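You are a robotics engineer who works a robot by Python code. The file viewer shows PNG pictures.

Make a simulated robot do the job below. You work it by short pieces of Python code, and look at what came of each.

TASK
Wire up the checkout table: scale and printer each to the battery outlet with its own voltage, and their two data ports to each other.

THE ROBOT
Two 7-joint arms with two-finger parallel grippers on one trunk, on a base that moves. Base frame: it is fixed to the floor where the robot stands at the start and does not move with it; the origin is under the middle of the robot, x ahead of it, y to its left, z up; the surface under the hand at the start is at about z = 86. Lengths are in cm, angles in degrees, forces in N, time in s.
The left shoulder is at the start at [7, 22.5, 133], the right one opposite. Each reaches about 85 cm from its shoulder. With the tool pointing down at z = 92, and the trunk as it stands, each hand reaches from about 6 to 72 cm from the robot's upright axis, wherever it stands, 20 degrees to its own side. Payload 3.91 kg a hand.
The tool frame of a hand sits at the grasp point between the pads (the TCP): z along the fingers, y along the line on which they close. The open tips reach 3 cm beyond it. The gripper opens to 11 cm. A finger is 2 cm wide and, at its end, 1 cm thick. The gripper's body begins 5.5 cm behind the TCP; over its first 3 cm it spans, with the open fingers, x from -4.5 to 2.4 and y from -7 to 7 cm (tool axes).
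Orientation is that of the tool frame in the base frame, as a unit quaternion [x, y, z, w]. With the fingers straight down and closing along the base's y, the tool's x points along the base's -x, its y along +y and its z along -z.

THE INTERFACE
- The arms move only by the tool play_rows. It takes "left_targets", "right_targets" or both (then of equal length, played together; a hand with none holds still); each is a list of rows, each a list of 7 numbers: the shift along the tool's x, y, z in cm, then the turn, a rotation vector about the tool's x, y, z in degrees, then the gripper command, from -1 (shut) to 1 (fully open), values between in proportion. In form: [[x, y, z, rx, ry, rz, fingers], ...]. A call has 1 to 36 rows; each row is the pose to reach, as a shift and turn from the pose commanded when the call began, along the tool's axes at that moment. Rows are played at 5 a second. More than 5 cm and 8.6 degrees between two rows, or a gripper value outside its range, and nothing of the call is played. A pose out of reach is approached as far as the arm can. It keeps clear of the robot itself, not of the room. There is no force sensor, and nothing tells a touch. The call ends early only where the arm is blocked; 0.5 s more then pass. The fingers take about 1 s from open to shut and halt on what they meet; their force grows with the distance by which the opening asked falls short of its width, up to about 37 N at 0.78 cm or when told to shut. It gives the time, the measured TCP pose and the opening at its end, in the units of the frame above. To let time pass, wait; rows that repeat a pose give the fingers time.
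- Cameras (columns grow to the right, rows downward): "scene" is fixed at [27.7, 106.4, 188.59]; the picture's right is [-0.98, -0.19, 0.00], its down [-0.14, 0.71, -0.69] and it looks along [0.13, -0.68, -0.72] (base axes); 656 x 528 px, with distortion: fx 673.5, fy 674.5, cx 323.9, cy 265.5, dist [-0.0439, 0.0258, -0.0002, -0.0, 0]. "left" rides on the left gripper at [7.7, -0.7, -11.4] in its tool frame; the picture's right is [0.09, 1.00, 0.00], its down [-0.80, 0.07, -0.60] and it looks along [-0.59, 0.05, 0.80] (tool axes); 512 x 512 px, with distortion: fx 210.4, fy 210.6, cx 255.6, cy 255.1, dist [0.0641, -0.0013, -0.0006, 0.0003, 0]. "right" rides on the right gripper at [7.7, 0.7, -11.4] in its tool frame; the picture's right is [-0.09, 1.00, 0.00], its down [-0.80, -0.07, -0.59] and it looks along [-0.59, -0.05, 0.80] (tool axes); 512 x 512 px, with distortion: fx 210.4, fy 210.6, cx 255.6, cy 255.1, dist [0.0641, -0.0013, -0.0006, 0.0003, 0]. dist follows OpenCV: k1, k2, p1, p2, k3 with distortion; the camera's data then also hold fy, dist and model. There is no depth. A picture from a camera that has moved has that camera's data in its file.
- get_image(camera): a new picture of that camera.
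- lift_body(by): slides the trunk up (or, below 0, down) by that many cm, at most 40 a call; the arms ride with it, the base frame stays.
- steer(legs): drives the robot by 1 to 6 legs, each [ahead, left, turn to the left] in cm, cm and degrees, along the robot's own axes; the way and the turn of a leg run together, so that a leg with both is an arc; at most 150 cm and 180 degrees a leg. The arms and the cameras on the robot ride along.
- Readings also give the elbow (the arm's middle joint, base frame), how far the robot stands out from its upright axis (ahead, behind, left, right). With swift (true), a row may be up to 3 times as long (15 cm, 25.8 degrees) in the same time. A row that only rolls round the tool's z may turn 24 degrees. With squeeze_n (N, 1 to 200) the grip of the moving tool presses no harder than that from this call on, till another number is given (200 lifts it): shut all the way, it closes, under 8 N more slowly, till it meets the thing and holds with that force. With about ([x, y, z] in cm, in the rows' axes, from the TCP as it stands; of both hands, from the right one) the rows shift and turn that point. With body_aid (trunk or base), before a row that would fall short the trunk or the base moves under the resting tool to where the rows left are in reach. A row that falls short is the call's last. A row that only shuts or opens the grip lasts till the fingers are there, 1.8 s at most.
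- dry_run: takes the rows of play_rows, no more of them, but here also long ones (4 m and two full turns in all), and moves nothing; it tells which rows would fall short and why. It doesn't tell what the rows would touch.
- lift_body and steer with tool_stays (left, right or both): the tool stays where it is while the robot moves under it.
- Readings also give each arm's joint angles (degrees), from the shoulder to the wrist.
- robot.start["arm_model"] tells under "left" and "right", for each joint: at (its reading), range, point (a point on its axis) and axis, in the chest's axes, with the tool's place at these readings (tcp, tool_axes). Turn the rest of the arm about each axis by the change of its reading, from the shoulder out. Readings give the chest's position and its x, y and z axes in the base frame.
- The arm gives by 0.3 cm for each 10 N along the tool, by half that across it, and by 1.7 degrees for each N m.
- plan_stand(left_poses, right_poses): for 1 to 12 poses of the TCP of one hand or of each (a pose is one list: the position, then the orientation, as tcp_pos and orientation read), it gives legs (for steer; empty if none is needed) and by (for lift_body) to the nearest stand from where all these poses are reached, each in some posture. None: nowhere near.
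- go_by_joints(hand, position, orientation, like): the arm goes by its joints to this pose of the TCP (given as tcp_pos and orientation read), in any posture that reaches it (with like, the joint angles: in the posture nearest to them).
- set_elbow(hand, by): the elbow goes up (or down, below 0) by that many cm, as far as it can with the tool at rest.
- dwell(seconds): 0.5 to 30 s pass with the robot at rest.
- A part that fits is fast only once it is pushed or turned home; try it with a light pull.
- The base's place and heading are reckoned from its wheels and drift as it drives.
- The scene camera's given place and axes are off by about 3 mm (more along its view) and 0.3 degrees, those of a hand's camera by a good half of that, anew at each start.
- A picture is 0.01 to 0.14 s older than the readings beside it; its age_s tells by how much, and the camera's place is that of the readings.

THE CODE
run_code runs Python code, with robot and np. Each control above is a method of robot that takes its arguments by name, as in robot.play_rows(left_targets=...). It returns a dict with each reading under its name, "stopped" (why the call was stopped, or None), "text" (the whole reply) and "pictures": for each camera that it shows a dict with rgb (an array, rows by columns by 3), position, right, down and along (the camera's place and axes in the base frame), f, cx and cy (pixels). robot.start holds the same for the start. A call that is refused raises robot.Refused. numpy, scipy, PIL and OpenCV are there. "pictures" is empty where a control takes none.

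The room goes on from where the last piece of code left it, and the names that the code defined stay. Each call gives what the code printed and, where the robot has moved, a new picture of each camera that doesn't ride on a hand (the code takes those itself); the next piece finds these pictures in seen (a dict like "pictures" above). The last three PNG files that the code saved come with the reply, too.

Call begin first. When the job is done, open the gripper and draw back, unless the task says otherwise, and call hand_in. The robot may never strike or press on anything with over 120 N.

Request:
begin()

```text
The code runs in /workdir/runs/start0.
t: 0.0
left_tcp_pos: [49.05, 14.41, 124.57]
left_orientation: [0.0, 1.0, 0.0, -0.001]
left_grip_width: 11.03
left_joint angles: [133.2, 27.9, -116.4, 94.7, -83.7, 36.7, 149.9]
left_elbow: [27.43, 35.04, 151.03]
right_tcp_pos: [38.21, -22.71, 127.75]
right_orientation: [0.001, 1.0, 0.001, 0.0]
right_grip_width: 11.01
right_joint angles: [-14.3, 138.0, 42.1, 121.7, -75.6, 48.0, 152.7]
right_elbow: [14.18, -41.71, 155.28]
trunk travel left (down, up): [-82.5, 11.5]
robot x, y, heading: [0.5, -0.13, 0.1]
stands out: [54.3, 26.5, 42.6, 49.4]
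chest position: [0.52, -0.08, 132.96]
chest axes: [[1.0, 0.0, -0.0036], [0.0, 1.0, 0.0004], [0.0036, -0.0004, 1.0]]
at 0 s; pictures: scene
```

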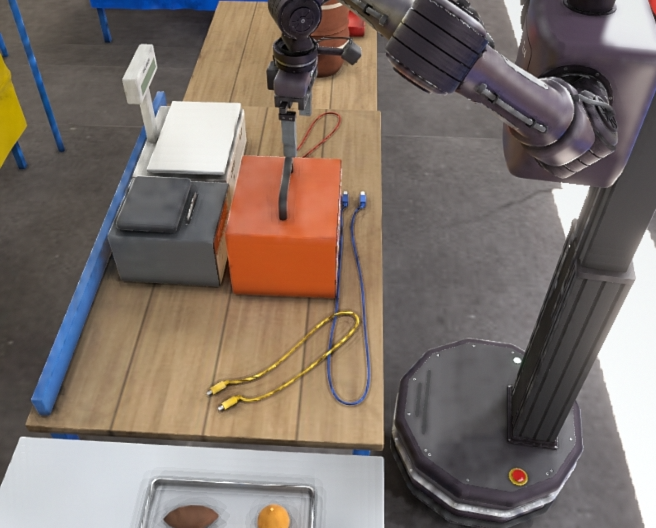

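```python
from PIL import Image
import json
print({k:(v if k not in('pictures','text','arm_model') else None) for k,v in robot.start.items()})
print(robot.start['arm_model'])
def snap(cam,name=None,scale=1):
    r=robot.get_image(camera=cam)
    p=r['pictures'][cam]
    im=Image.fromarray(p['rgb'])
    if scale!=1: im=im.resize((int(im.width*scale),int(im.height*scale)),Image.LANCZOS)
    im.save(name or cam+'.png')
    return p
pl=snap('left',scale=2);pr=snap('right',scale=2);ps=snap('scene',scale=2)
print({k:v for k,v in pl.items() if k!='rgb'})
print({k:v for k,v in ps.items() if k!='rgb'})
```

```text
{'stopped': None, 'text': None, 't': 0.0, 'left_tcp_pos': [49.05, 14.41, 124.57], 'left_orientation': [0.0, 1.0, 0.0, -0.001], 'left_grip_width': 11.03, 'left_joint angles': [133.2, 27.9, -116.4, 94.7, -83.7, 36.7, 149.9], 'left_elbow': [27.43, 35.04, 151.03], 'right_tcp_pos': [38.21, -22.71, 127.75], 'right_orientation': [0.001, 1.0, 0.001, 0.0], 'right_grip_width': 11.01, 'right_joint angles': [-14.3, 138.0, 42.1, 121.7, -75.6, 48.0, 152.7], 'right_elbow': [14.18, -41.71, 155.28], 'trunk travel left (down, up)': [-82.5, 11.5], 'robot x, y, heading': [0.5, -0.13, 0.1], 'stands out': [54.3, 26.5, 42.6, 49.4], 'chest position': [0.52, -0.08, 132.96], 'chest axes': [[1.0, 0.0, -0.0036], [0.0, 1.0, 0.0004], [0.0036, -0.0004, 1.0]], 'pictures': None, 'arm_model': None}
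{'left': {'at': [133.21, 27.94, -116.35, 94.75, -83.73, 36.72, 149.94], 'range': [[-66.0, 170.0], [-23.0, 147.0], [-147.0, 147.0], [2.0, 144.0], [-84.0, 84.0], [-115.0, 115.0], [-172.0, 172.0]], 'point': [[6.52, 15.56, 0.04], [6.52, 22.56, 0.03], [12.29, 26.78, 5.5], [26.99, 35.04, 18.18], [44.18, 12.25, 17.0], [48.1, 14.5, 11.01], [48.14, 14.49, 5.51]], 'axis': [[0.0, -1.0, 0.0004], [-0.6873, 0.0003, 0.7264], [-0.6417, -0.4688, -0.607], [0.4648, 0.3918, -0.794], [-0.69, -0.4017, -0.6021], [-0.5009, 0.8655, -0.0035], [-0.0063, 0.0004, 1.0]], 'slides': [False, False, False, False, False, False, False], 'tcp': [48.22, 14.49, -7.99], 'tool_axes': [[-1.0, 0.0, -0.0063], [0.0, 1.0, -0.0004], [0.0063, -0.0004, -1.0]]}, 'right': {'at': [-14.28, 138.02, 42.13, 121.72, -75.63, 48.03, 152.72], 'range': [[-66.0, 170.0], [-23.0, 147.0], [-147.0, 147.0], [2.0, 144.0], [-84.0, 84.0], [-115.0, 115.0], [-172.0, 172.0]], 'point': [[6.52, -15.44, 0.05], [6.52, -22.44, 0.05], [8.14, -28.46, 6.54], [13.6, -41.5, 22.2], [32.15, -20.01, 19.06], [37.14, -22.57, 14.08], [37.17, -22.57, 8.58]], 'axis': [[0.0, -1.0, 0.0004], [-0.97, 0.0001, 0.2431], [0.1807, -0.6686, 0.7214], [-0.5301, 0.5516, 0.644], [0.5893, -0.3065, 0.7475], [0.459, 0.8884, 0.0023], [0.0065, -0.0007, -1.0]], 'slides': [False, False, False, False, False, False, False], 'tcp': [37.26, -22.58, -4.92], 'tool_axes': [[-1.0, 0.0008, -0.0065], [0.0008, 1.0, -0.0007], [0.0065, -0.0007, -1.0]]}}
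{'position': array([ 41.55,  13.71, 135.98]), 'right': array([-8.710e-02,  9.962e-01,  4.000e-04]), 'down': array([0.8021, 0.0699, 0.5931]), 'along': array([ 0.5909,  0.052 , -0.8051]), 'f': 210.4, 'cx': 255.6, 'cy': 255.1, 'fy': 210.6, 'dist': array([ 0.0641, -0.0013, -0.0006,  0.0003,  0.    ]), 'model': 'radial', 'age_s': 0.074}
{'position': array([ 27.7 , 106.4 , 188.59]), 'right': array([-0.9823, -0.1872,  0.    ]), 'down': array([-0.1354,  0.7103, -0.6907]), 'along': array([ 0.1293, -0.6785, -0.7231]), 'f': 673.5, 'cx': 323.9, 'cy': 265.5, 'fy': 674.5, 'dist': array([-0.0439,  0.0258, -0.0002, -0.    ,  0.    ]), 'model': 'radial', 'age_s': 0.082}
at 0 s; pictures: left.png, right.png, scene.png
```

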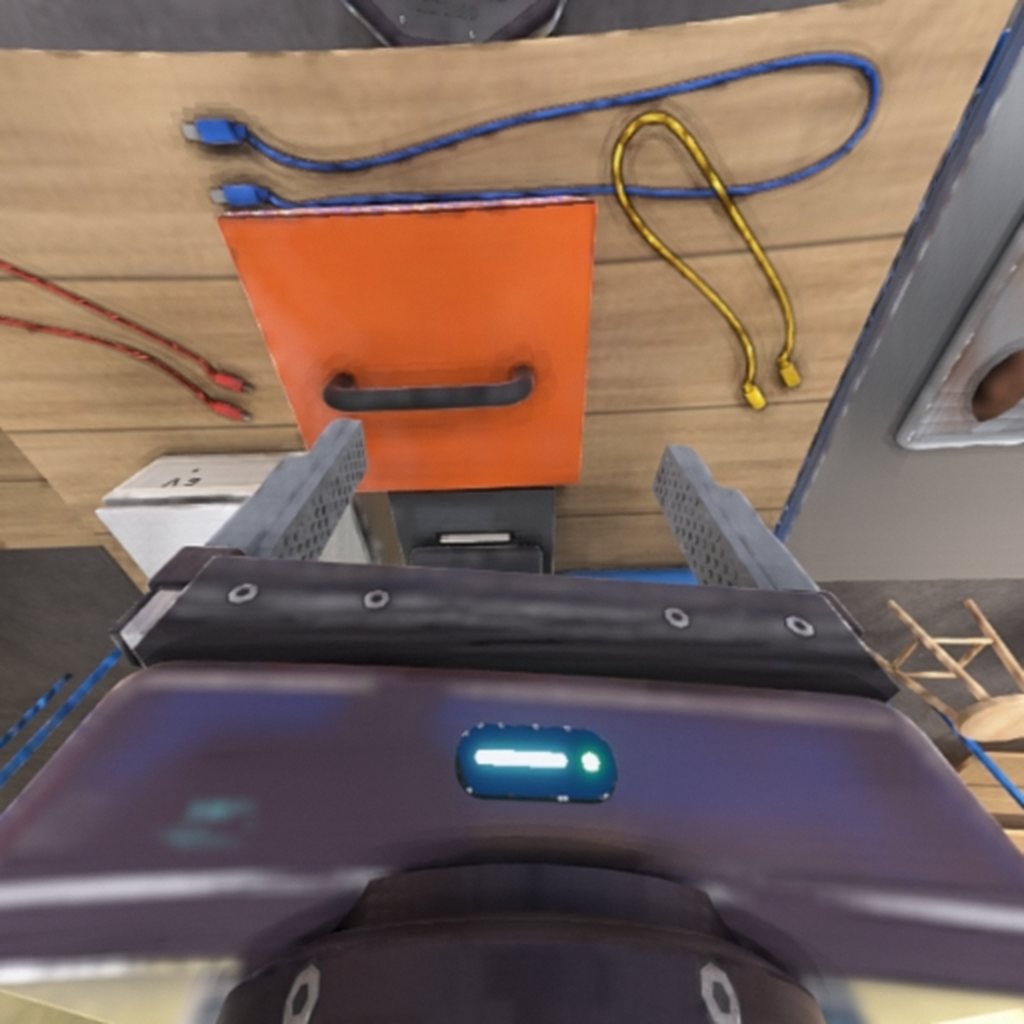

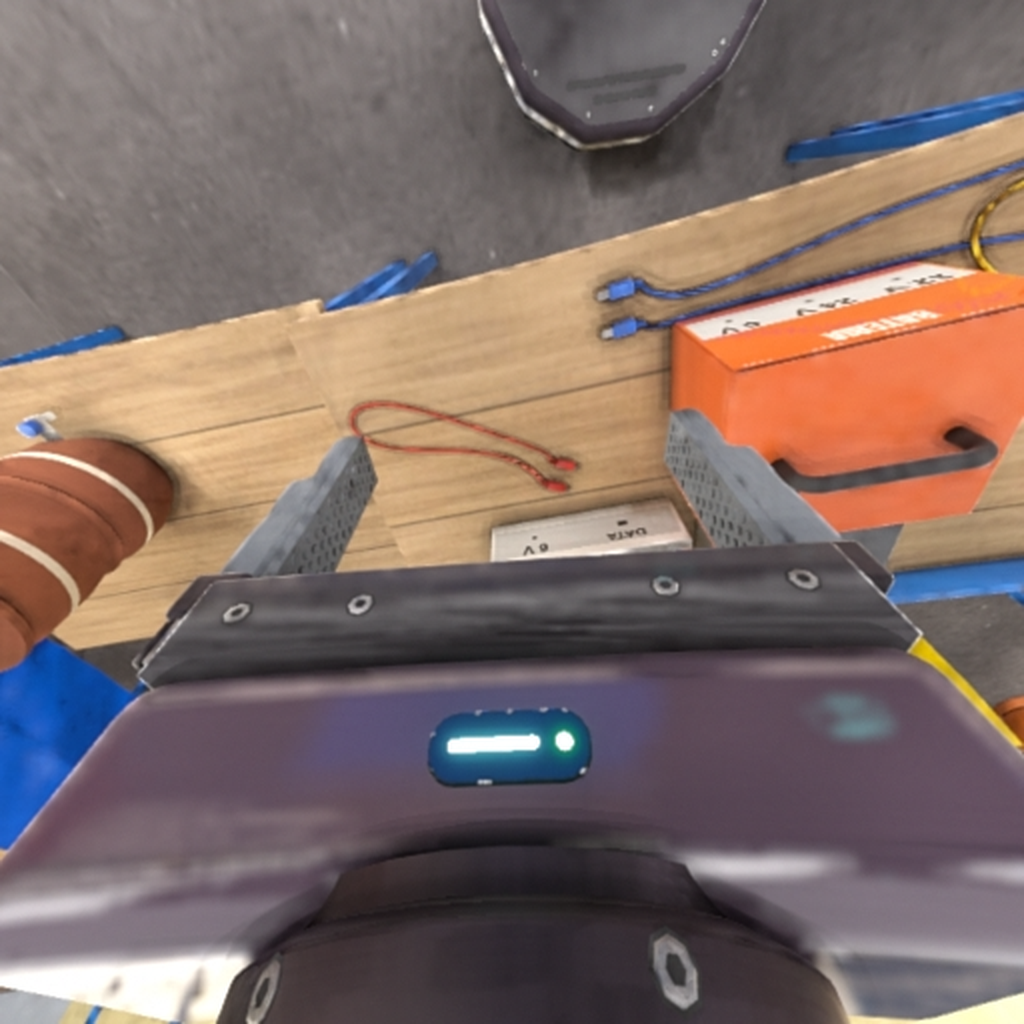

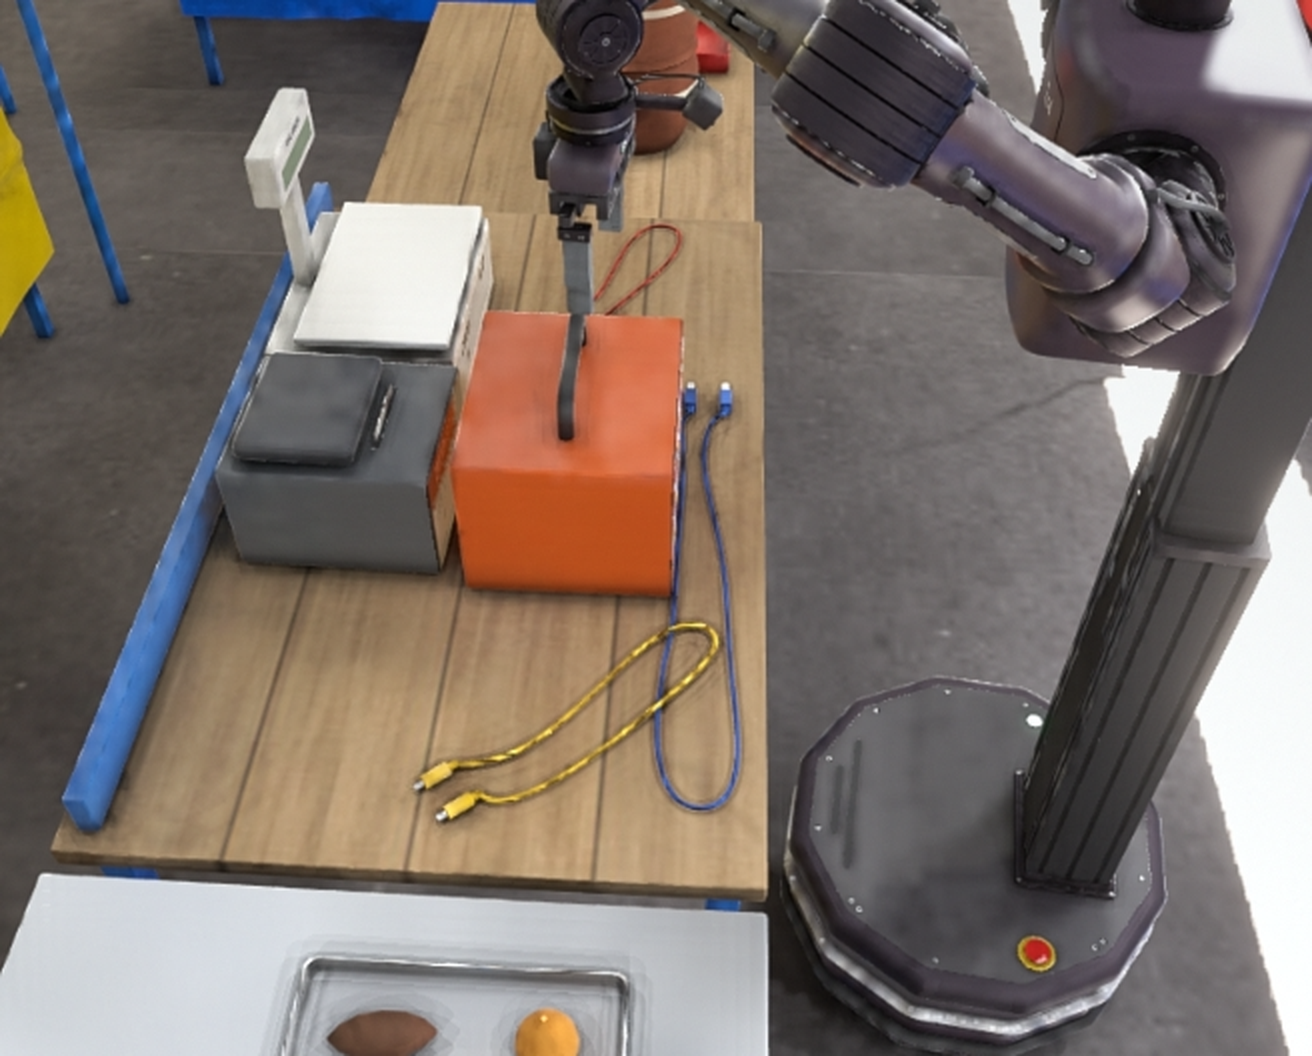

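```python
import cv2, pickle
from scipy.spatial.transform import Rotation as R, Slerp
np.set_printoptions(precision=2,suppress=True,linewidth=150)
def Kof(p): return np.array([[p['f'],0,p['cx']],[0,p['fy'],p['cy']],[0,0,1.]])
def Rof(p): return np.stack([p['right'],p['down'],p['along']],1).astype(float)
def ray(p,u,v):
    x=cv2.undistortPointsIter(np.array([[[u,v]]],float),Kof(p),np.array(p['dist'],float),None,None,(3,100,1e-9))[0,0]
    d=Rof(p)@np.array([x[0],x[1],1]); return np.array(p['position'],float),d/np.linalg.norm(d)
def onz(p,u,v,z):
    o,d=ray(p,u,v); return o+d*(z-o[2])/d[2]
def onplane(p,u,v,p0,n):
    o,d=ray(p,u,v); return o+d*np.dot(np.array(p0)-o,n)/np.dot(d,n)
def proj(p,X):
    X=np.atleast_2d(np.array(X,float)); Xc=(X-p['position'])@Rof(p)
    uv=cv2.projectPoints(Xc,np.zeros(3),np.zeros(3),Kof(p),np.array(p['dist'],float))[0][:,0]
    return uv if len(uv)>1 else uv[0]
def tri(*obs):
    A=np.zeros((3,3));b=np.zeros(3);rs=[]
    for p,u,v in obs:
        o,d=ray(p,u,v);M=np.eye(3)-np.outer(d,d);A+=M;b+=M@o;rs.append((o,M))
    X=np.linalg.solve(A,b)
    return X,np.array([np.linalg.norm(M@(X-o)) for o,M in rs])
def h(u,v,s=2): return ((u+.5)/s-.5,(v+.5)/s-.5)
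print('blue1',tri((pl,*h(218,131)),(pr,*h(621,290)),(ps,*h(725,404))))
print('blue2',tri((pl,*h(244,196)),(pr,*h(624,327)),(ps,*h(690,404))))
print('yel1',tri((pl,*h(754,397)),(ps,*h(436,775))))
print('yel2',tri((pl,*h(789,375)),(ps,*h(458,805))))
print('red1',tri((pl,*h(229,381)),(pr,*h(564,464))))
print('red2',tri((pl,*h(226,410)),(pr,*h(555,485))))
print('bat top near right',tri((pl,*h(219,217)),(pr,*h(737,371)),(ps,*h(683,320))))
print('bat top near left',tri((pl,*h(596,203)),(ps,*h(678,474))))
print('bat top far left',tri((pl,*h(579,484)),(ps,*h(454,470))))
print('bat top far right',onz(ps,*h(487,311),103))
for n,uv in dict(t1=(766,892),t2=(55,855),t3=(762,222),b1=(672,597),b2=(466,586),p1=(441,572),p2=(243,560)).items(): print(n,onz(ps,*h(*uv),86))
def crop(p,box,name,s=4):
    im=Image.fromarray(p['rgb']).crop(box); im=im.resize((im.width*s,im.height*s),Image.BICUBIC); im.save(name)
crop(ps,(90,70,390,320),'c.png',4)
crop(pr,(230,110,512,300),'d.png',4)
```

```text
blue1 (array([ 40.55, -10.85,  86.71]), array([0.21, 0.51, 0.51]))
blue2 (array([ 44.51, -10.19,  86.56]), array([0.23, 0.62, 0.51]))
yel1 (array([58.67, 44.04, 86.89]), array([0.2, 0.2]))
yel2 (array([55.86, 46.7 , 86.98]), array([0.18, 0.18]))
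red1 (array([ 61.83, -17.22,  86.53]), array([0.28, 0.28]))
red2 (array([ 65.39, -18.61,  86.57]), array([0.36, 0.36]))
bat top near right (array([ 44.72,  -4.14, 102.99]), array([0.12, 0.52, 0.41]))
bat top near left (array([ 41.69,  18.9 , 103.44]), array([0.07, 0.07]))
bat top far left (array([ 62.05,  21.78, 103.06]), array([0.05, 0.05]))
bat top far right [ 65.48  -1.97 103.  ]
t1 [28.47 49.43 86.  ]
t2 [89.16 57.64 86.  ]
t3 [ 41.76 -49.54  86.  ]
b1 [42.   18.64 86.  ]
b2 [62.79 21.11 86.  ]
p1 [65.84 19.75 86.  ]
p2 [86.54 22.01 86.  ]
at 0 s; pictures: c.png, d.png
```

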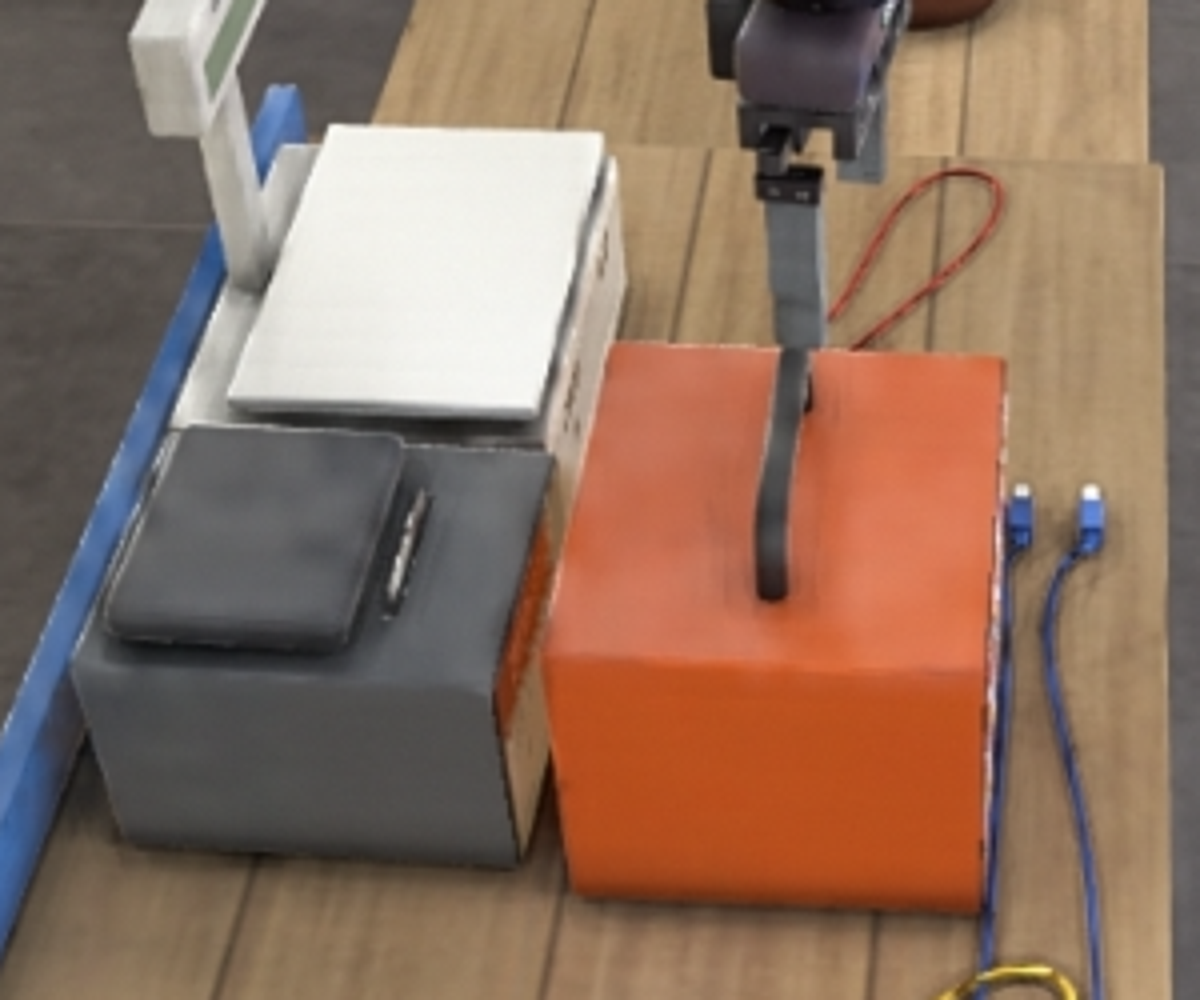

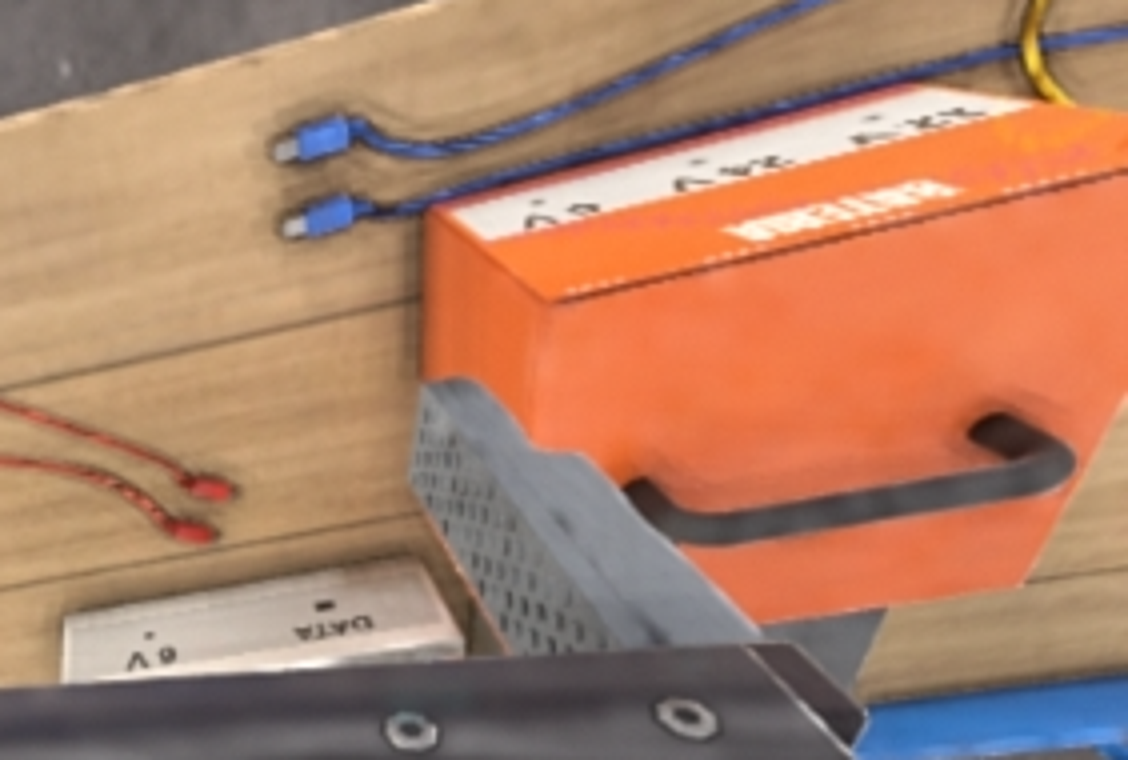

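```python
TH=np.radians(7.65)
RT=R.from_euler('z',TH)
def B(*a): return RT.apply(np.array(a[0] if len(a)==1 else a,float))      # table axes -> base
def T(X): return RT.inv().apply(np.array(X,float))
S={'r':robot.start}
GR={'left':1.0,'right':1.0}
def upd(r): S['r']=r; return r
def pose(hd):
    r=S['r']; return np.array(r[hd+'_tcp_pos'],float),R.from_quat(r[hd+'_orientation'])
def ori(yaw=0,tilt=0,flip=False,roll=0):
    """fingers down, then tilted toward heading yaw (table axes); flip: camera on the far/top side"""
    r0=R.from_quat([0,1,0,0])
    if flip: r0=r0*R.from_euler('z',180,degrees=True)
    return RT*R.from_euler('z',yaw,degrees=True)*R.from_euler('x',roll,degrees=True)*R.from_euler('y',-tilt,degrees=True)*r0
def mkrows(hd,wps,step=3.0,ang=7.0,g=None,start=None):
    p0,r0=start or pose(hd); rows=[]; pa,ra=p0,r0
    g=GR[hd] if g is None else g
    for p,r in wps:
        p=pa if p is None else np.array(p,float); r=ra if r is None else r
        dv=(ra.inv()*r).as_rotvec()
        n=max(1,int(np.ceil(max(np.linalg.norm(p-pa)/step,np.degrees(np.linalg.norm(dv))/ang))))
        for i in range(1,n+1):
            pi=pa+(p-pa)*i/n; ri=ra*R.from_rotvec(dv*i/n)
            rows.append((pi,ri))
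        pa,ra=p,r
    return rows
def rel(rows,p0,r0,g): return [[*map(float,r0.inv().apply(p-p0)),*map(float,(r0.inv()*r).as_rotvec(degrees=True)),float(g)] for p,r in rows]
def show(hd):
    p,r=pose(hd); print(hd,'T',T(p),'z',T(r.apply([0,0,1])),'x',T(r.apply([1,0,0])),'grip',S['r'][hd+'_grip_width'],'J',S['r'][hd+'_joint angles'],'elbow',T(S['r'][hd+'_elbow']))
def move(hd,wps,step=3.0,ang=7.0,g=None,quiet=False,**kw):
    if g is not None: GR[hd]=g
    rows=mkrows(hd,wps,step,ang); last=rows[-1]
    while rows:
        ch,rows=rows[:36],rows[36:]
        r=upd(robot.play_rows(**{hd+'_targets':rel(ch,*pose(hd),GR[hd])},**kw))
        if r['stopped']: print('STOPPED',r['stopped']); break
    p,q=pose(hd)
    if not quiet: show(hd); print('  err',T(p-last[0]),round(np.degrees((q.inv()*last[1]).magnitude()),2))
    return r
def dry(hd,wps,step=5,ang=8.5):
    rows=mkrows(hd,wps,step,ang)
    if len(rows)>36: rows=[rows[i] for i in np.linspace(0,len(rows)-1,36).round().astype(int)]
    r=robot.dry_run(**{hd+'_targets':rel(rows,*pose(hd),GR[hd])}); print(r['text']); return r
CAM={'left':np.array([7.7,-0.7,-11.4]),'right':np.array([7.7,0.7,-11.4])}
def tcp_for_cam(hd,c,r): return np.array(c)-r.apply(CAM[hd])
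PIC={}
def snap(cam,name=None,scale=2,rot=False,save=True):
    r=upd(robot.get_image(camera=cam)); p=dict(r['pictures'][cam])
    if cam!='scene': p['tcp']=pose(cam)
    im=Image.fromarray(p['rgb']); im=im.resize((int(im.width*scale),int(im.height*scale)),Image.LANCZOS)
    if rot: im=im.rotate(180)
    if save: im.save((name or cam)+'.png')
    PIC[name or cam]=p
    return p
PIC.update(pl0=pl,pr0=pr,ps0=ps)
r=ori(0,0); p=tcp_for_cam('left',B(60,3,128),r); print(T(p))
dry('left',[(p,r)])
```

```text
[ 67.7   3.7 116.6]
left hand would fall short: row 4 (row 4: joint 3 at its end (1 is at the shoulder); short by 0.7 cm and 0.0 degrees; the last pose is in reach with the trunk moved by 5.0 cm; with body_aid the robot looks for a place from which the rows are in reach)
at 0 s; pictures: scene
```

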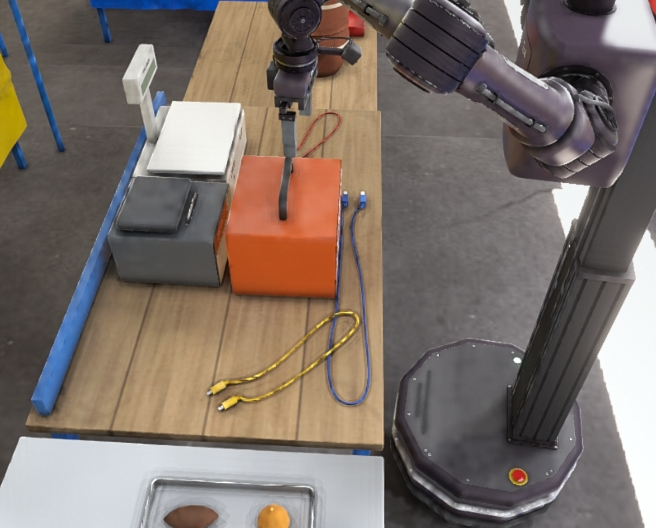

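```python
r=ori(0,8); p=tcp_for_cam('left',B(57,4,127),r); print(T(p))
move('left',[(p,r)])
p=snap('left','l1',rot=True)
```

```text
[ 66.21   4.7  116.78]
left T [ 66.4    4.83 116.94] z [ 0.14  0.   -0.99] x [-0.99 -0.   -0.14] grip 11.03 J [116.7, 9.5, -127.0, 57.6, -71.3, 32.6, 145.1] elbow [ 37.68  21.09 145.23]
  err [0.19 0.13 0.16] 0.08
Traceback (most recent call last):
  File "code4", line 4, in <module>
    p=snap('left','l1',rot=True)
  File "code3", line 50, in snap
    if cam!='scene': p['tcp']=pose(cam)
                              ~~~~^^^^^
  File "code3", line 10, in pose
    r=S['r']; return np.array(r[hd+'_tcp_pos'],float),R.from_quat(r[hd+'_orientation'])
                              ~^^^^^^^^^^^^^^^
KeyError: 'left_tcp_pos'
at 2 s; pictures: scene
```

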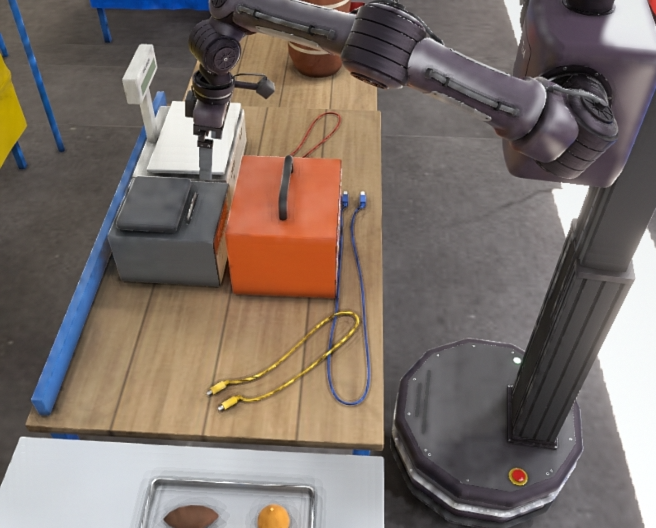

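```python
print(S['r'].keys(), S['r']['text'])
def upd(r):
    S['r']={**S['r'],**r}; return r
upd(robot.dwell(seconds=0.5))
print(S['r']['text'])
p=snap('left','l1',rot=True)
```

```text
dict_keys(['stopped', 'text', 'taken', 'pictures']) taken
t: 3.0
left_tcp_pos: [65.2, 13.6, 116.92]
left_orientation: [-0.067, 0.995, 0.005, 0.069]
left_grip_width: 11.03
left_joint angles: [116.7, 9.4, -127.1, 57.5, -71.3, 32.6, 145.1]
left_elbow: [34.24, 25.6, 145.18]
right_tcp_pos: [38.21, -22.76, 127.75]
right_orientation: [0.001, 1.0, 0.001, -0.001]
right_grip_width: 11.01
right_joint angles: [-14.1, 138.0, 42.2, 121.8, -75.7, 48.2, 152.7]
right_elbow: [14.3, -41.25, 154.79]
trunk travel left (down, up): [-82.5, 11.5]
robot x, y, heading: [0.5, -0.13, 0.1]
stands out: [69.0, 26.5, 33.9, 49.5]
chest position: [0.57, -0.08, 132.91]
chest axes: [[1.0, 0.0, -0.0043], [0.0, 1.0, 0.0008], [0.0043, -0.0008, 1.0]]
at 3 s; pictures: scene, l1.png
```

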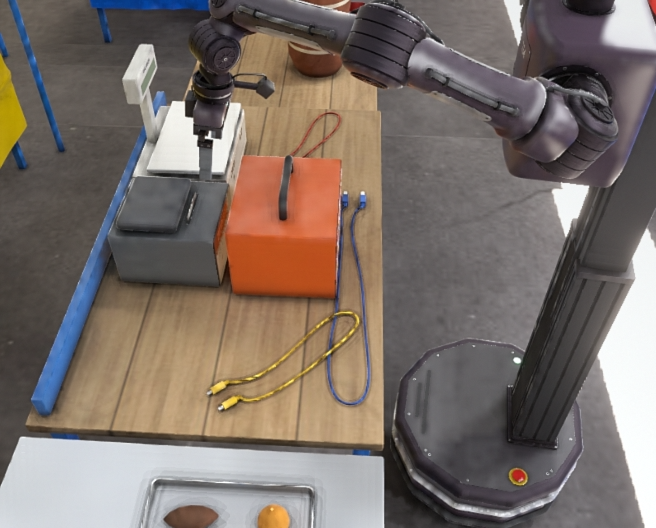

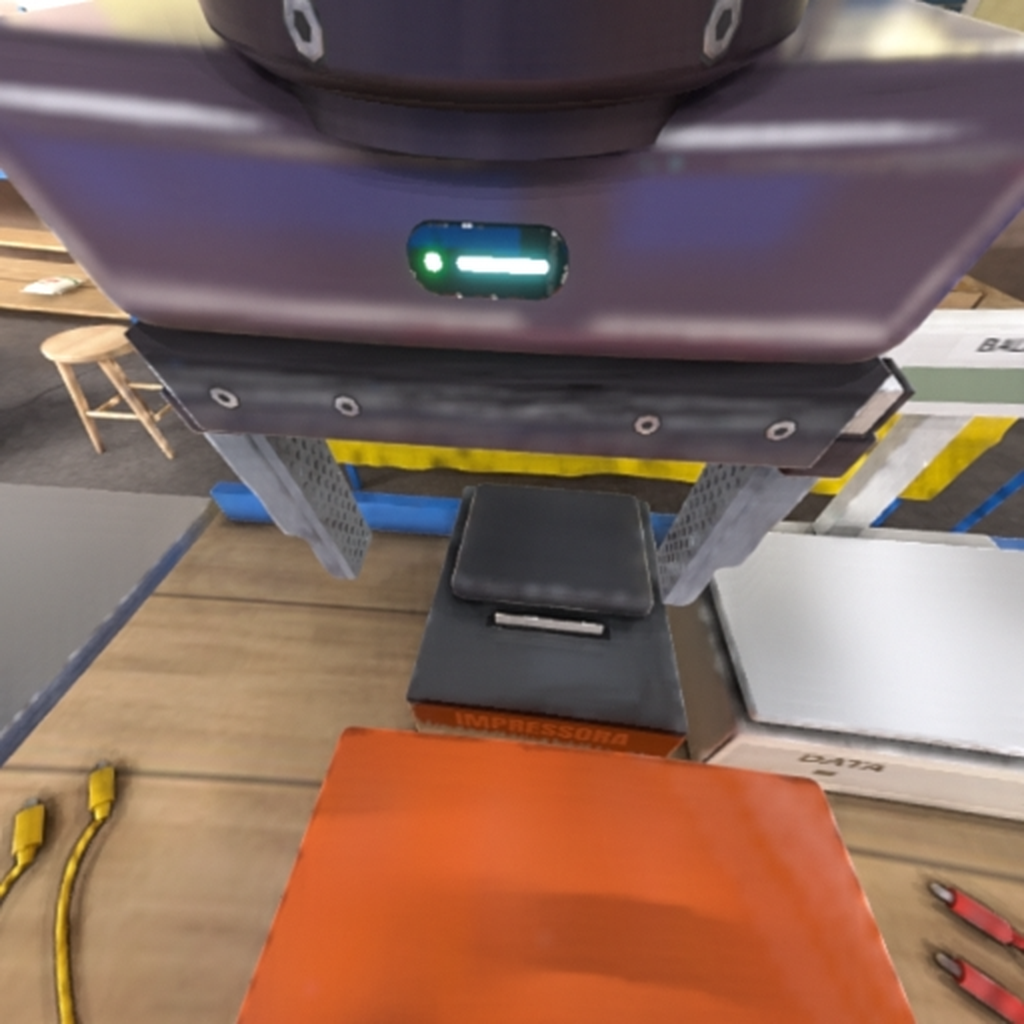

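```python
r=ori(0,8); p=tcp_for_cam('left',B(62.5,4,121.5),r); print(T(p))
dry('left',[(p,r)])
move('left',[(p,r)])
p=snap('left','l2',rot=True)
```

```text
[ 71.71   4.7  111.28]
every row is in reach
left T [ 71.63   4.73 111.09] z [ 0.14  0.   -0.99] x [-0.99 -0.   -0.14] grip 11.03 J [103.4, -3.0, -138.4, 30.1, -66.5, 42.9, 137.7] elbow [ 38.8   14.6  138.61]
  err [-0.08  0.03 -0.19] 0.23
at 5 s; pictures: scene, l2.png
```

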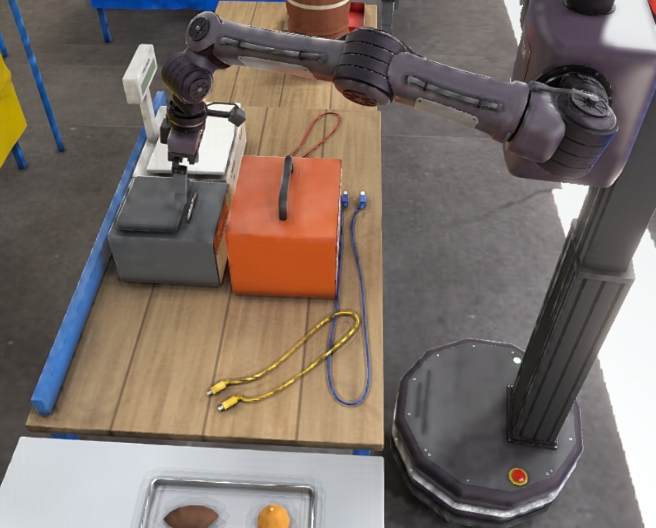

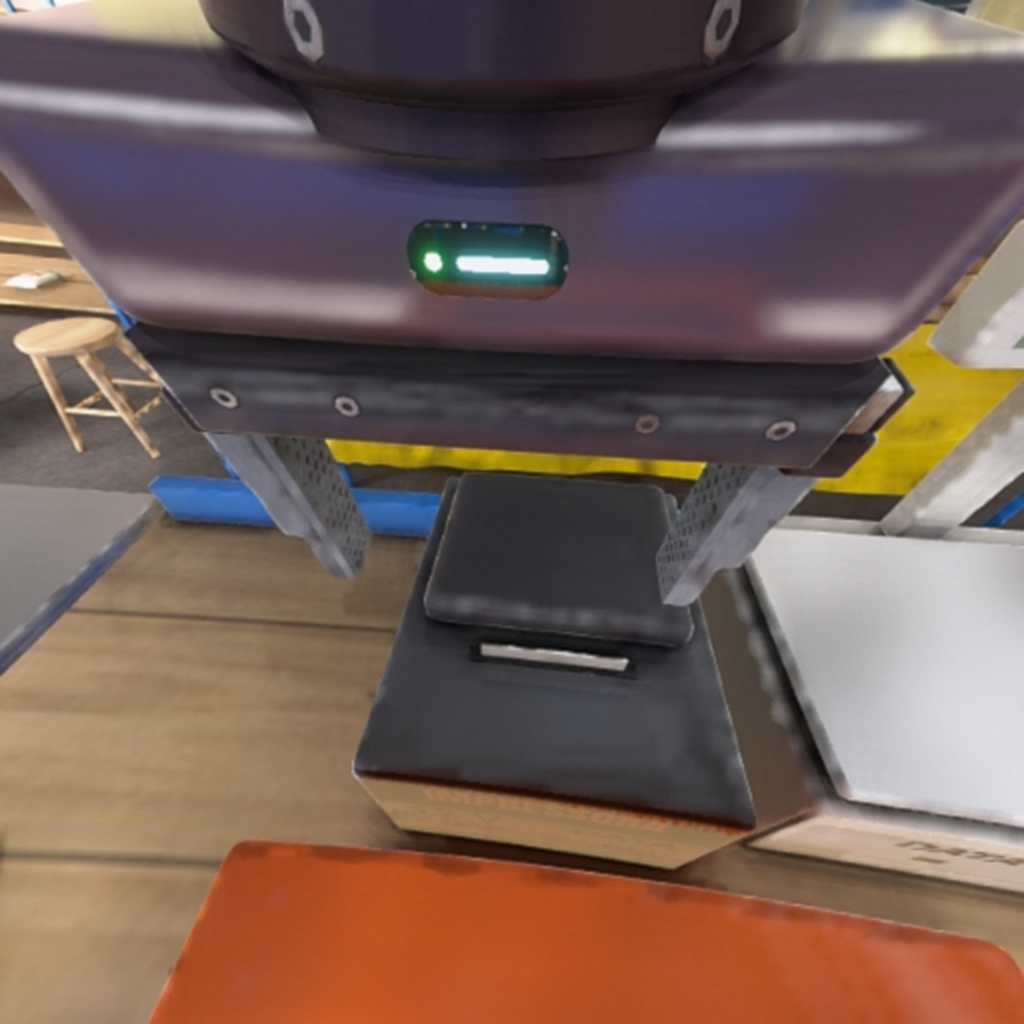

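```python
AM=robot.start['arm_model']
def chest():
    r=S['r']; A=np.array(r['chest axes'],float).T
    return np.array(r['chest position'],float),R.from_matrix(A)
def fk(hd,q,full=False):
    m=AM[hd]; Rm=np.eye(3); t=np.zeros(3); pts=[];axs=[]
    for i in range(7):
        a=np.array(m['axis'][i]);a=a/np.linalg.norm(a); p=np.array(m['point'][i])
        pts.append(Rm@p+t);axs.append(Rm@a)
        Ri=cv2.Rodrigues(a*np.radians(q[i]-m['at'][i]))[0]
        t=Rm@(p-Ri@p)+t; Rm=Rm@Ri
    P=Rm@np.array(m['tcp'])+t; Q=Rm@np.array(m['tool_axes']).T
    return (P,Q,np.array(pts),np.array(axs)) if full else (P,Q)
def ik(hd,P,Q,q0,iters=120,ch=None,center=0.15):
    c,cr=ch or chest(); P=cr.inv().apply(P-c); Q=(cr.inv()*Q).as_matrix()
    rg=np.array(AM[hd]['range'],float); q=np.array(q0,float); mid=rg.mean(1); hw=(rg[:,1]-rg[:,0])/2
    for it in range(iters):
        p,Rq,pts,axs=fk(hd,q,True)
        e=np.r_[P-p,20*cv2.Rodrigues(Q@Rq.T)[0].ravel()]
        J=np.vstack([np.cross(axs,p-pts).T,20*axs.T])
        Ji=J.T@np.linalg.inv(J@J.T+np.eye(6)*(1.0 if np.linalg.norm(e)>2 else 0.05))
        x=(q-mid)/hw
        dq=np.degrees(Ji@e)+(np.eye(7)-Ji@J)@(-center*60*x**5)*(it<iters-10)
        dq*=min(1,15/max(1e-9,abs(dq).max()))
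        q=np.clip(q+dq,rg[:,0],rg[:,1])
    p,Rq=fk(hd,q); err=np.linalg.norm(np.r_[P-p,20*cv2.Rodrigues(Q@Rq.T)[0].ravel()])
    return q,err,np.minimum(q-rg[:,0],rg[:,1]-q).min()
rng=np.random.default_rng(0)
def iks(hd,P,Q,n=12,ch=None):
    rg=np.array(AM[hd]['range'],float); out=[]
    for k in range(n):
        q0=S['r'][hd+'_joint angles'] if k==0 else rng.uniform(rg[:,0],rg[:,1])
        q,e,m=ik(hd,P,Q,q0,ch=ch)
        if e<0.2 and not any(abs(q-o[0]).max()<15 for o in out): out.append((q,m,k))
    c,cr=ch or chest()
    return [(q.round(0),round(m),k,T(c+cr.apply(fk(hd,q,True)[2][3])).round(0)) for q,m,k in sorted(out,key=lambda o:-o[1])]
c,cr=chest()
for hd in('left','right'):
    P,Q,pts,axs=fk(hd,S['r'][hd+'_joint angles'],True); print(c+cr.apply(P),pose(hd)[0]); print(c+cr.apply(pts))
r=ori(0,0); 
move('left',[(B(64,4,120),ori(0,5)),(B(54.5,2,118),r)])
p=snap('left','l3',rot=True)
```

```text
[ 69.96  14.28 111.38] [ 70.36  14.22 111.09]
[[  7.07  15.48 132.93]
 [  7.07  22.48 132.93]
 [ 15.81  22.01 135.02]
 [ 36.49  19.58 138.39]
 [ 63.17   9.91 135.07]
 [ 67.21  13.92 130.18]
 [ 68.01  14.02 124.74]]
[ 37.65 -22.66 127.92] [ 38.16 -22.76 127.76]
[[  7.07 -15.52 132.92]
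 [  7.07 -22.52 132.92]
 [  8.68 -28.56 139.39]
 [ 14.12 -41.64 155.02]
 [ 32.62 -20.1  151.9 ]
 [ 37.61 -22.67 146.92]
 [ 37.62 -22.66 141.42]]
left T [ 54.34   2.09 118.14] z [-0. -0. -1.] x [-1.  0.  0.] grip 11.03 J [123.4, 17.1, -118.8, 83.8, -75.8, 33.3, 160.5] elbow [ 35.54  25.07 148.18]
  err [-0.16  0.09  0.14] 0.18
at 8 s; pictures: scene, l3.png
```

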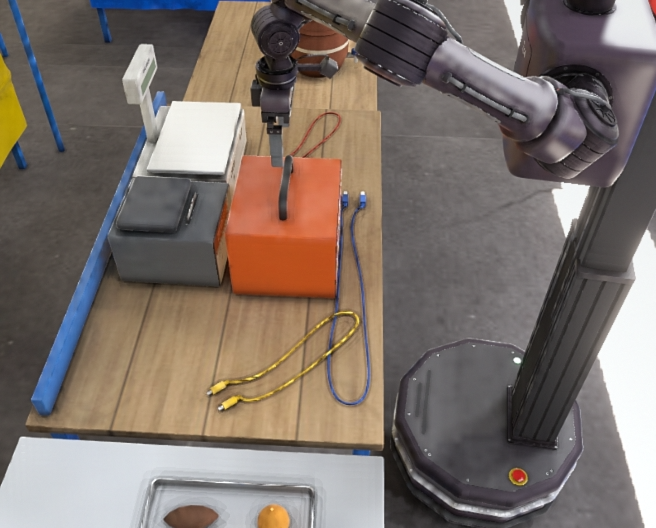

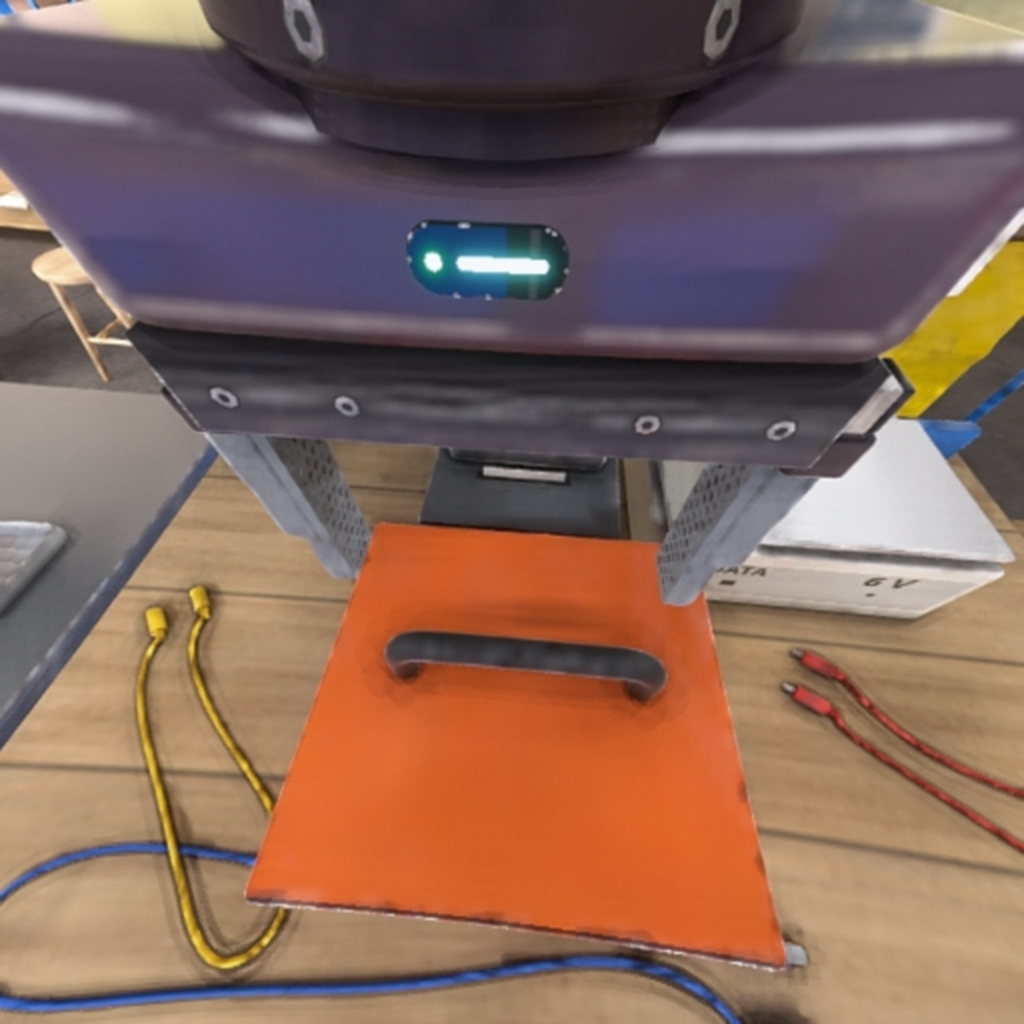

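```python
def hr(u,v,s=2): a=h(u,v,s); return (511-a[0],511-a[1])
def tt(*o):
    X,e=tri(*o); return T(X),e
l1,l2,l3=PIC['l1'],PIC['l2'],PIC['l3']
print('FL',tt((pl,*h(596,203)),(l3,*hr(246,899)),(ps,*h(678,474))))
print('FR',tt((pl,*h(219,217)),(l3,*hr(787,967)),(pr,*h(737,371))))
print('RL',tt((pl,*h(579,484)),(l3,*hr(376,524)),(l1,*hr(343,727)),(l2,*hr(234,842))))
print('hL',tt((pl,*h(522,390)),(l3,*hr(400,650)),(pr,*h(988,452))))
print('hR',tt((pl,*h(338,397)),(l3,*hr(655,672))))
print('hmid on u=54.5',T(onplane(l3,*hr(527,654),B(54.5,0,0),B(1,0,0))),T(onplane(pl,*h(430,398),B(54.5,0,0),B(1,0,0))),T(onplane(pr,*h(890,473),B(54.5,0,0),B(1,0,0))))
print('prn FLtop',tt((l1,*hr(408,699)),(l2,*hr(353,769)),(ps,*h(428,482))))
print('prn FRtop',tt((l1,*hr(685,732)),(l2,*hr(754,825)),(ps,*h(456,367))))
print('scale data',tt((l1,*hr(826,773)),(l2,*hr(929,860)),(l3,*hr(728,583)),(pr,*h(622,522))))
print('scale 6V',tt((pl,*h(195,470)),(l3,*hr(870,595)),(pr,*h(535,538))))
for n,uv in dict(a=(730,320),b=(810,300),c=(897,279)).items(): print(n,T(onplane(pr,*h(*uv),B(44,0,0),B(1,0,0))))
for n,uv in dict(rail0=(92,828),rail1=(219,520),pRL=(243,560)).items(): print(n,T(onz(ps,*h(*uv),86)))
def clen(p,pts,f=h,z=86.3):
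    X=np.array([T(onz(p,*f(*q),z)) for q in pts]); return np.linalg.norm(np.diff(X,axis=0),axis=1).sum(),X[:,:2].round(0).tolist()
print('yel',clen(ps,[(418,786),(455,765),(505,755),(560,720),(610,675),(650,642),(680,627),(705,626),(717,640),(708,665),(670,697),(620,738),(560,775),(510,800),(480,797),(440,818)]))
print('red',clen(pr,[(578,466),(550,459),(500,436),(440,415),(390,403),(362,406),(352,422),(365,440),(400,449),(460,452),(510,458),(540,478),(570,487)]))
print('blue',clen(pl,[(184,130),(245,135),(285,160),(335,166),(400,155),(500,123),(620,100),(730,75),(820,58),(865,65),(877,95),(850,145),(790,178),(720,192),(620,189),(450,197),(290,205),(262,195),(212,196)]))
for hd in ('left',):
  for yaw in (90,-90):
    for P in (B(54.5,1.5,108),B(76,28,108),B(56,28,108)):
        print(hd,yaw,T(P),iks(hd,P,ori(yaw,0),n=8))
```

```text
FL (array([ 43.85,  13.  , 103.19]), array([0.23, 0.19, 0.09]))
FR (array([ 43.69, -10.19, 103.  ]), array([0.17, 0.38, 0.49]))
RL (array([ 64.4 ,  13.22, 102.83]), array([0.21, 0.08, 0.01, 0.12]))
hL (array([ 53.84,   8.21, 106.51]), array([0.2 , 0.29, 0.33]))
hR (array([ 55.6 ,  -6.98, 101.9 ]), array([0.15, 0.15]))
hmid on u=54.5 [ 54.5    1.08 105.86] [ 54.5    1.54 106.07] [ 54.5    2.24 105.94]
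prn FLtop (array([67.44, 11.18, 99.18]), array([0.1 , 0.07, 0.16]))
prn FRtop (array([67.26, -6.09, 99.06]), array([0.14, 0.22, 0.33]))
scale data (array([ 68.38, -18.63,  90.52]), array([0.17, 0.16, 0.18, 0.48]))
scale 6V (array([ 68.41, -31.51,  90.55]), array([0.12, 0.2 , 0.31]))
a [44.   -4.49 87.38]
b [44.    3.46 87.42]
c [44.   11.14 87.83]
rail0 [93.71 42.44 86.  ]
rail1 [92.79  4.74 86.  ]
pRL [88.7  10.29 86.  ]
yel (np.float64(68.58756334559688), [[66.0, 37.0], [63.0, 34.0], [58.0, 33.0], [54.0, 29.0], [50.0, 23.0], [46.0, 19.0], [43.0, 17.0], [41.0, 17.0], [39.0, 18.0], [40.0, 22.0], [44.0, 26.0], [48.0, 30.0], [53.0, 35.0], [57.0, 38.0], [60.0, 37.0], [63.0, 40.0]])
red (np.float64(67.37028598106734), [[60.0, -23.0], [58.0, -27.0], [52.0, -33.0], [48.0, -40.0], [45.0, -46.0], [44.0, -50.0], [46.0, -52.0], [49.0, -51.0], [51.0, -47.0], [54.0, -39.0], [56.0, -33.0], [60.0, -29.0], [63.0, -25.0]])
blue (np.float64(118.22757591871994), [[39.0, -19.0], [39.0, -14.0], [40.0, -12.0], [41.0, -8.0], [40.0, -2.0], [39.0, 7.0], [38.0, 17.0], [37.0, 26.0], [37.0, 32.0], [38.0, 36.0], [39.0, 38.0], [42.0, 37.0], [44.0, 33.0], [44.0, 27.0], [44.0, 18.0], [43.0, 2.0], [43.0, -13.0], [43.0, -15.0], [43.0, -19.0]])
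left 90 [ 54.5   1.5 108. ] [(array([ 111.,   16., -120.,   82.,  -69.,   23., -107.]), 15, 7, array([ 38.,  24., 142.]))]
left 90 [ 76.  28. 108.] []
left 90 [ 56.  28. 108.] [(array([ 114.,   53., -123.,   87.,  -77.,   15., -140.]), 7, 1, array([ 31.,  42., 140.])), (array([117., -18., 127.,  91.,  62.,  25., -63.]), 5, 7, array([ 35.,  10., 145.]))]
left -90 [ 54.5   1.5 108. ] [(array([ 110.,   17., -118.,   82.,  -71.,   22.,   72.]), 13, 0, array([ 38.,  25., 142.]))]
left -90 [ 76.  28. 108.] []
left -90 [ 56.  28. 108.] [(array([-49., 139.,  27.,  92., -56.,  28.,  50.]), 8, 5, array([ 31.,  38., 147.])), (array([119., -17., 129.,  91.,  59.,  27., 115.]), 6, 6, array([ 35.,  11., 146.])), (array([ 111.,   53., -119.,   87.,  -79.,   13.,   39.]), 5, 0, array([ 31.,  42., 139.]))]
at 8 s; pictures: none, as the robot has not moved
```

```python
r=ori(15,20); p=tcp_for_cam('right',B(28,-22,105),r); print(T(p))
d=dry('right',[(p+[0,0,12],r),(p,r)])
move('right',[(p+[0,0,12],r),(p,r)])
p=snap('right','r1',rot=True)
```

```text
[ 38.94 -19.79  96.92]
every row is in reach
right T [ 39.06 -19.67  96.73] z [ 0.33  0.09 -0.94] x [-0.91 -0.24 -0.34] grip 11.01 J [-66.4, 144.8, 36.8, 125.5, -35.9, -21.4, 144.2] elbow [ 25.14 -42.68 141.61]
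  err [ 0.12  0.12 -0.19] 0.25
at 11 s; pictures: scene, r1.png
```

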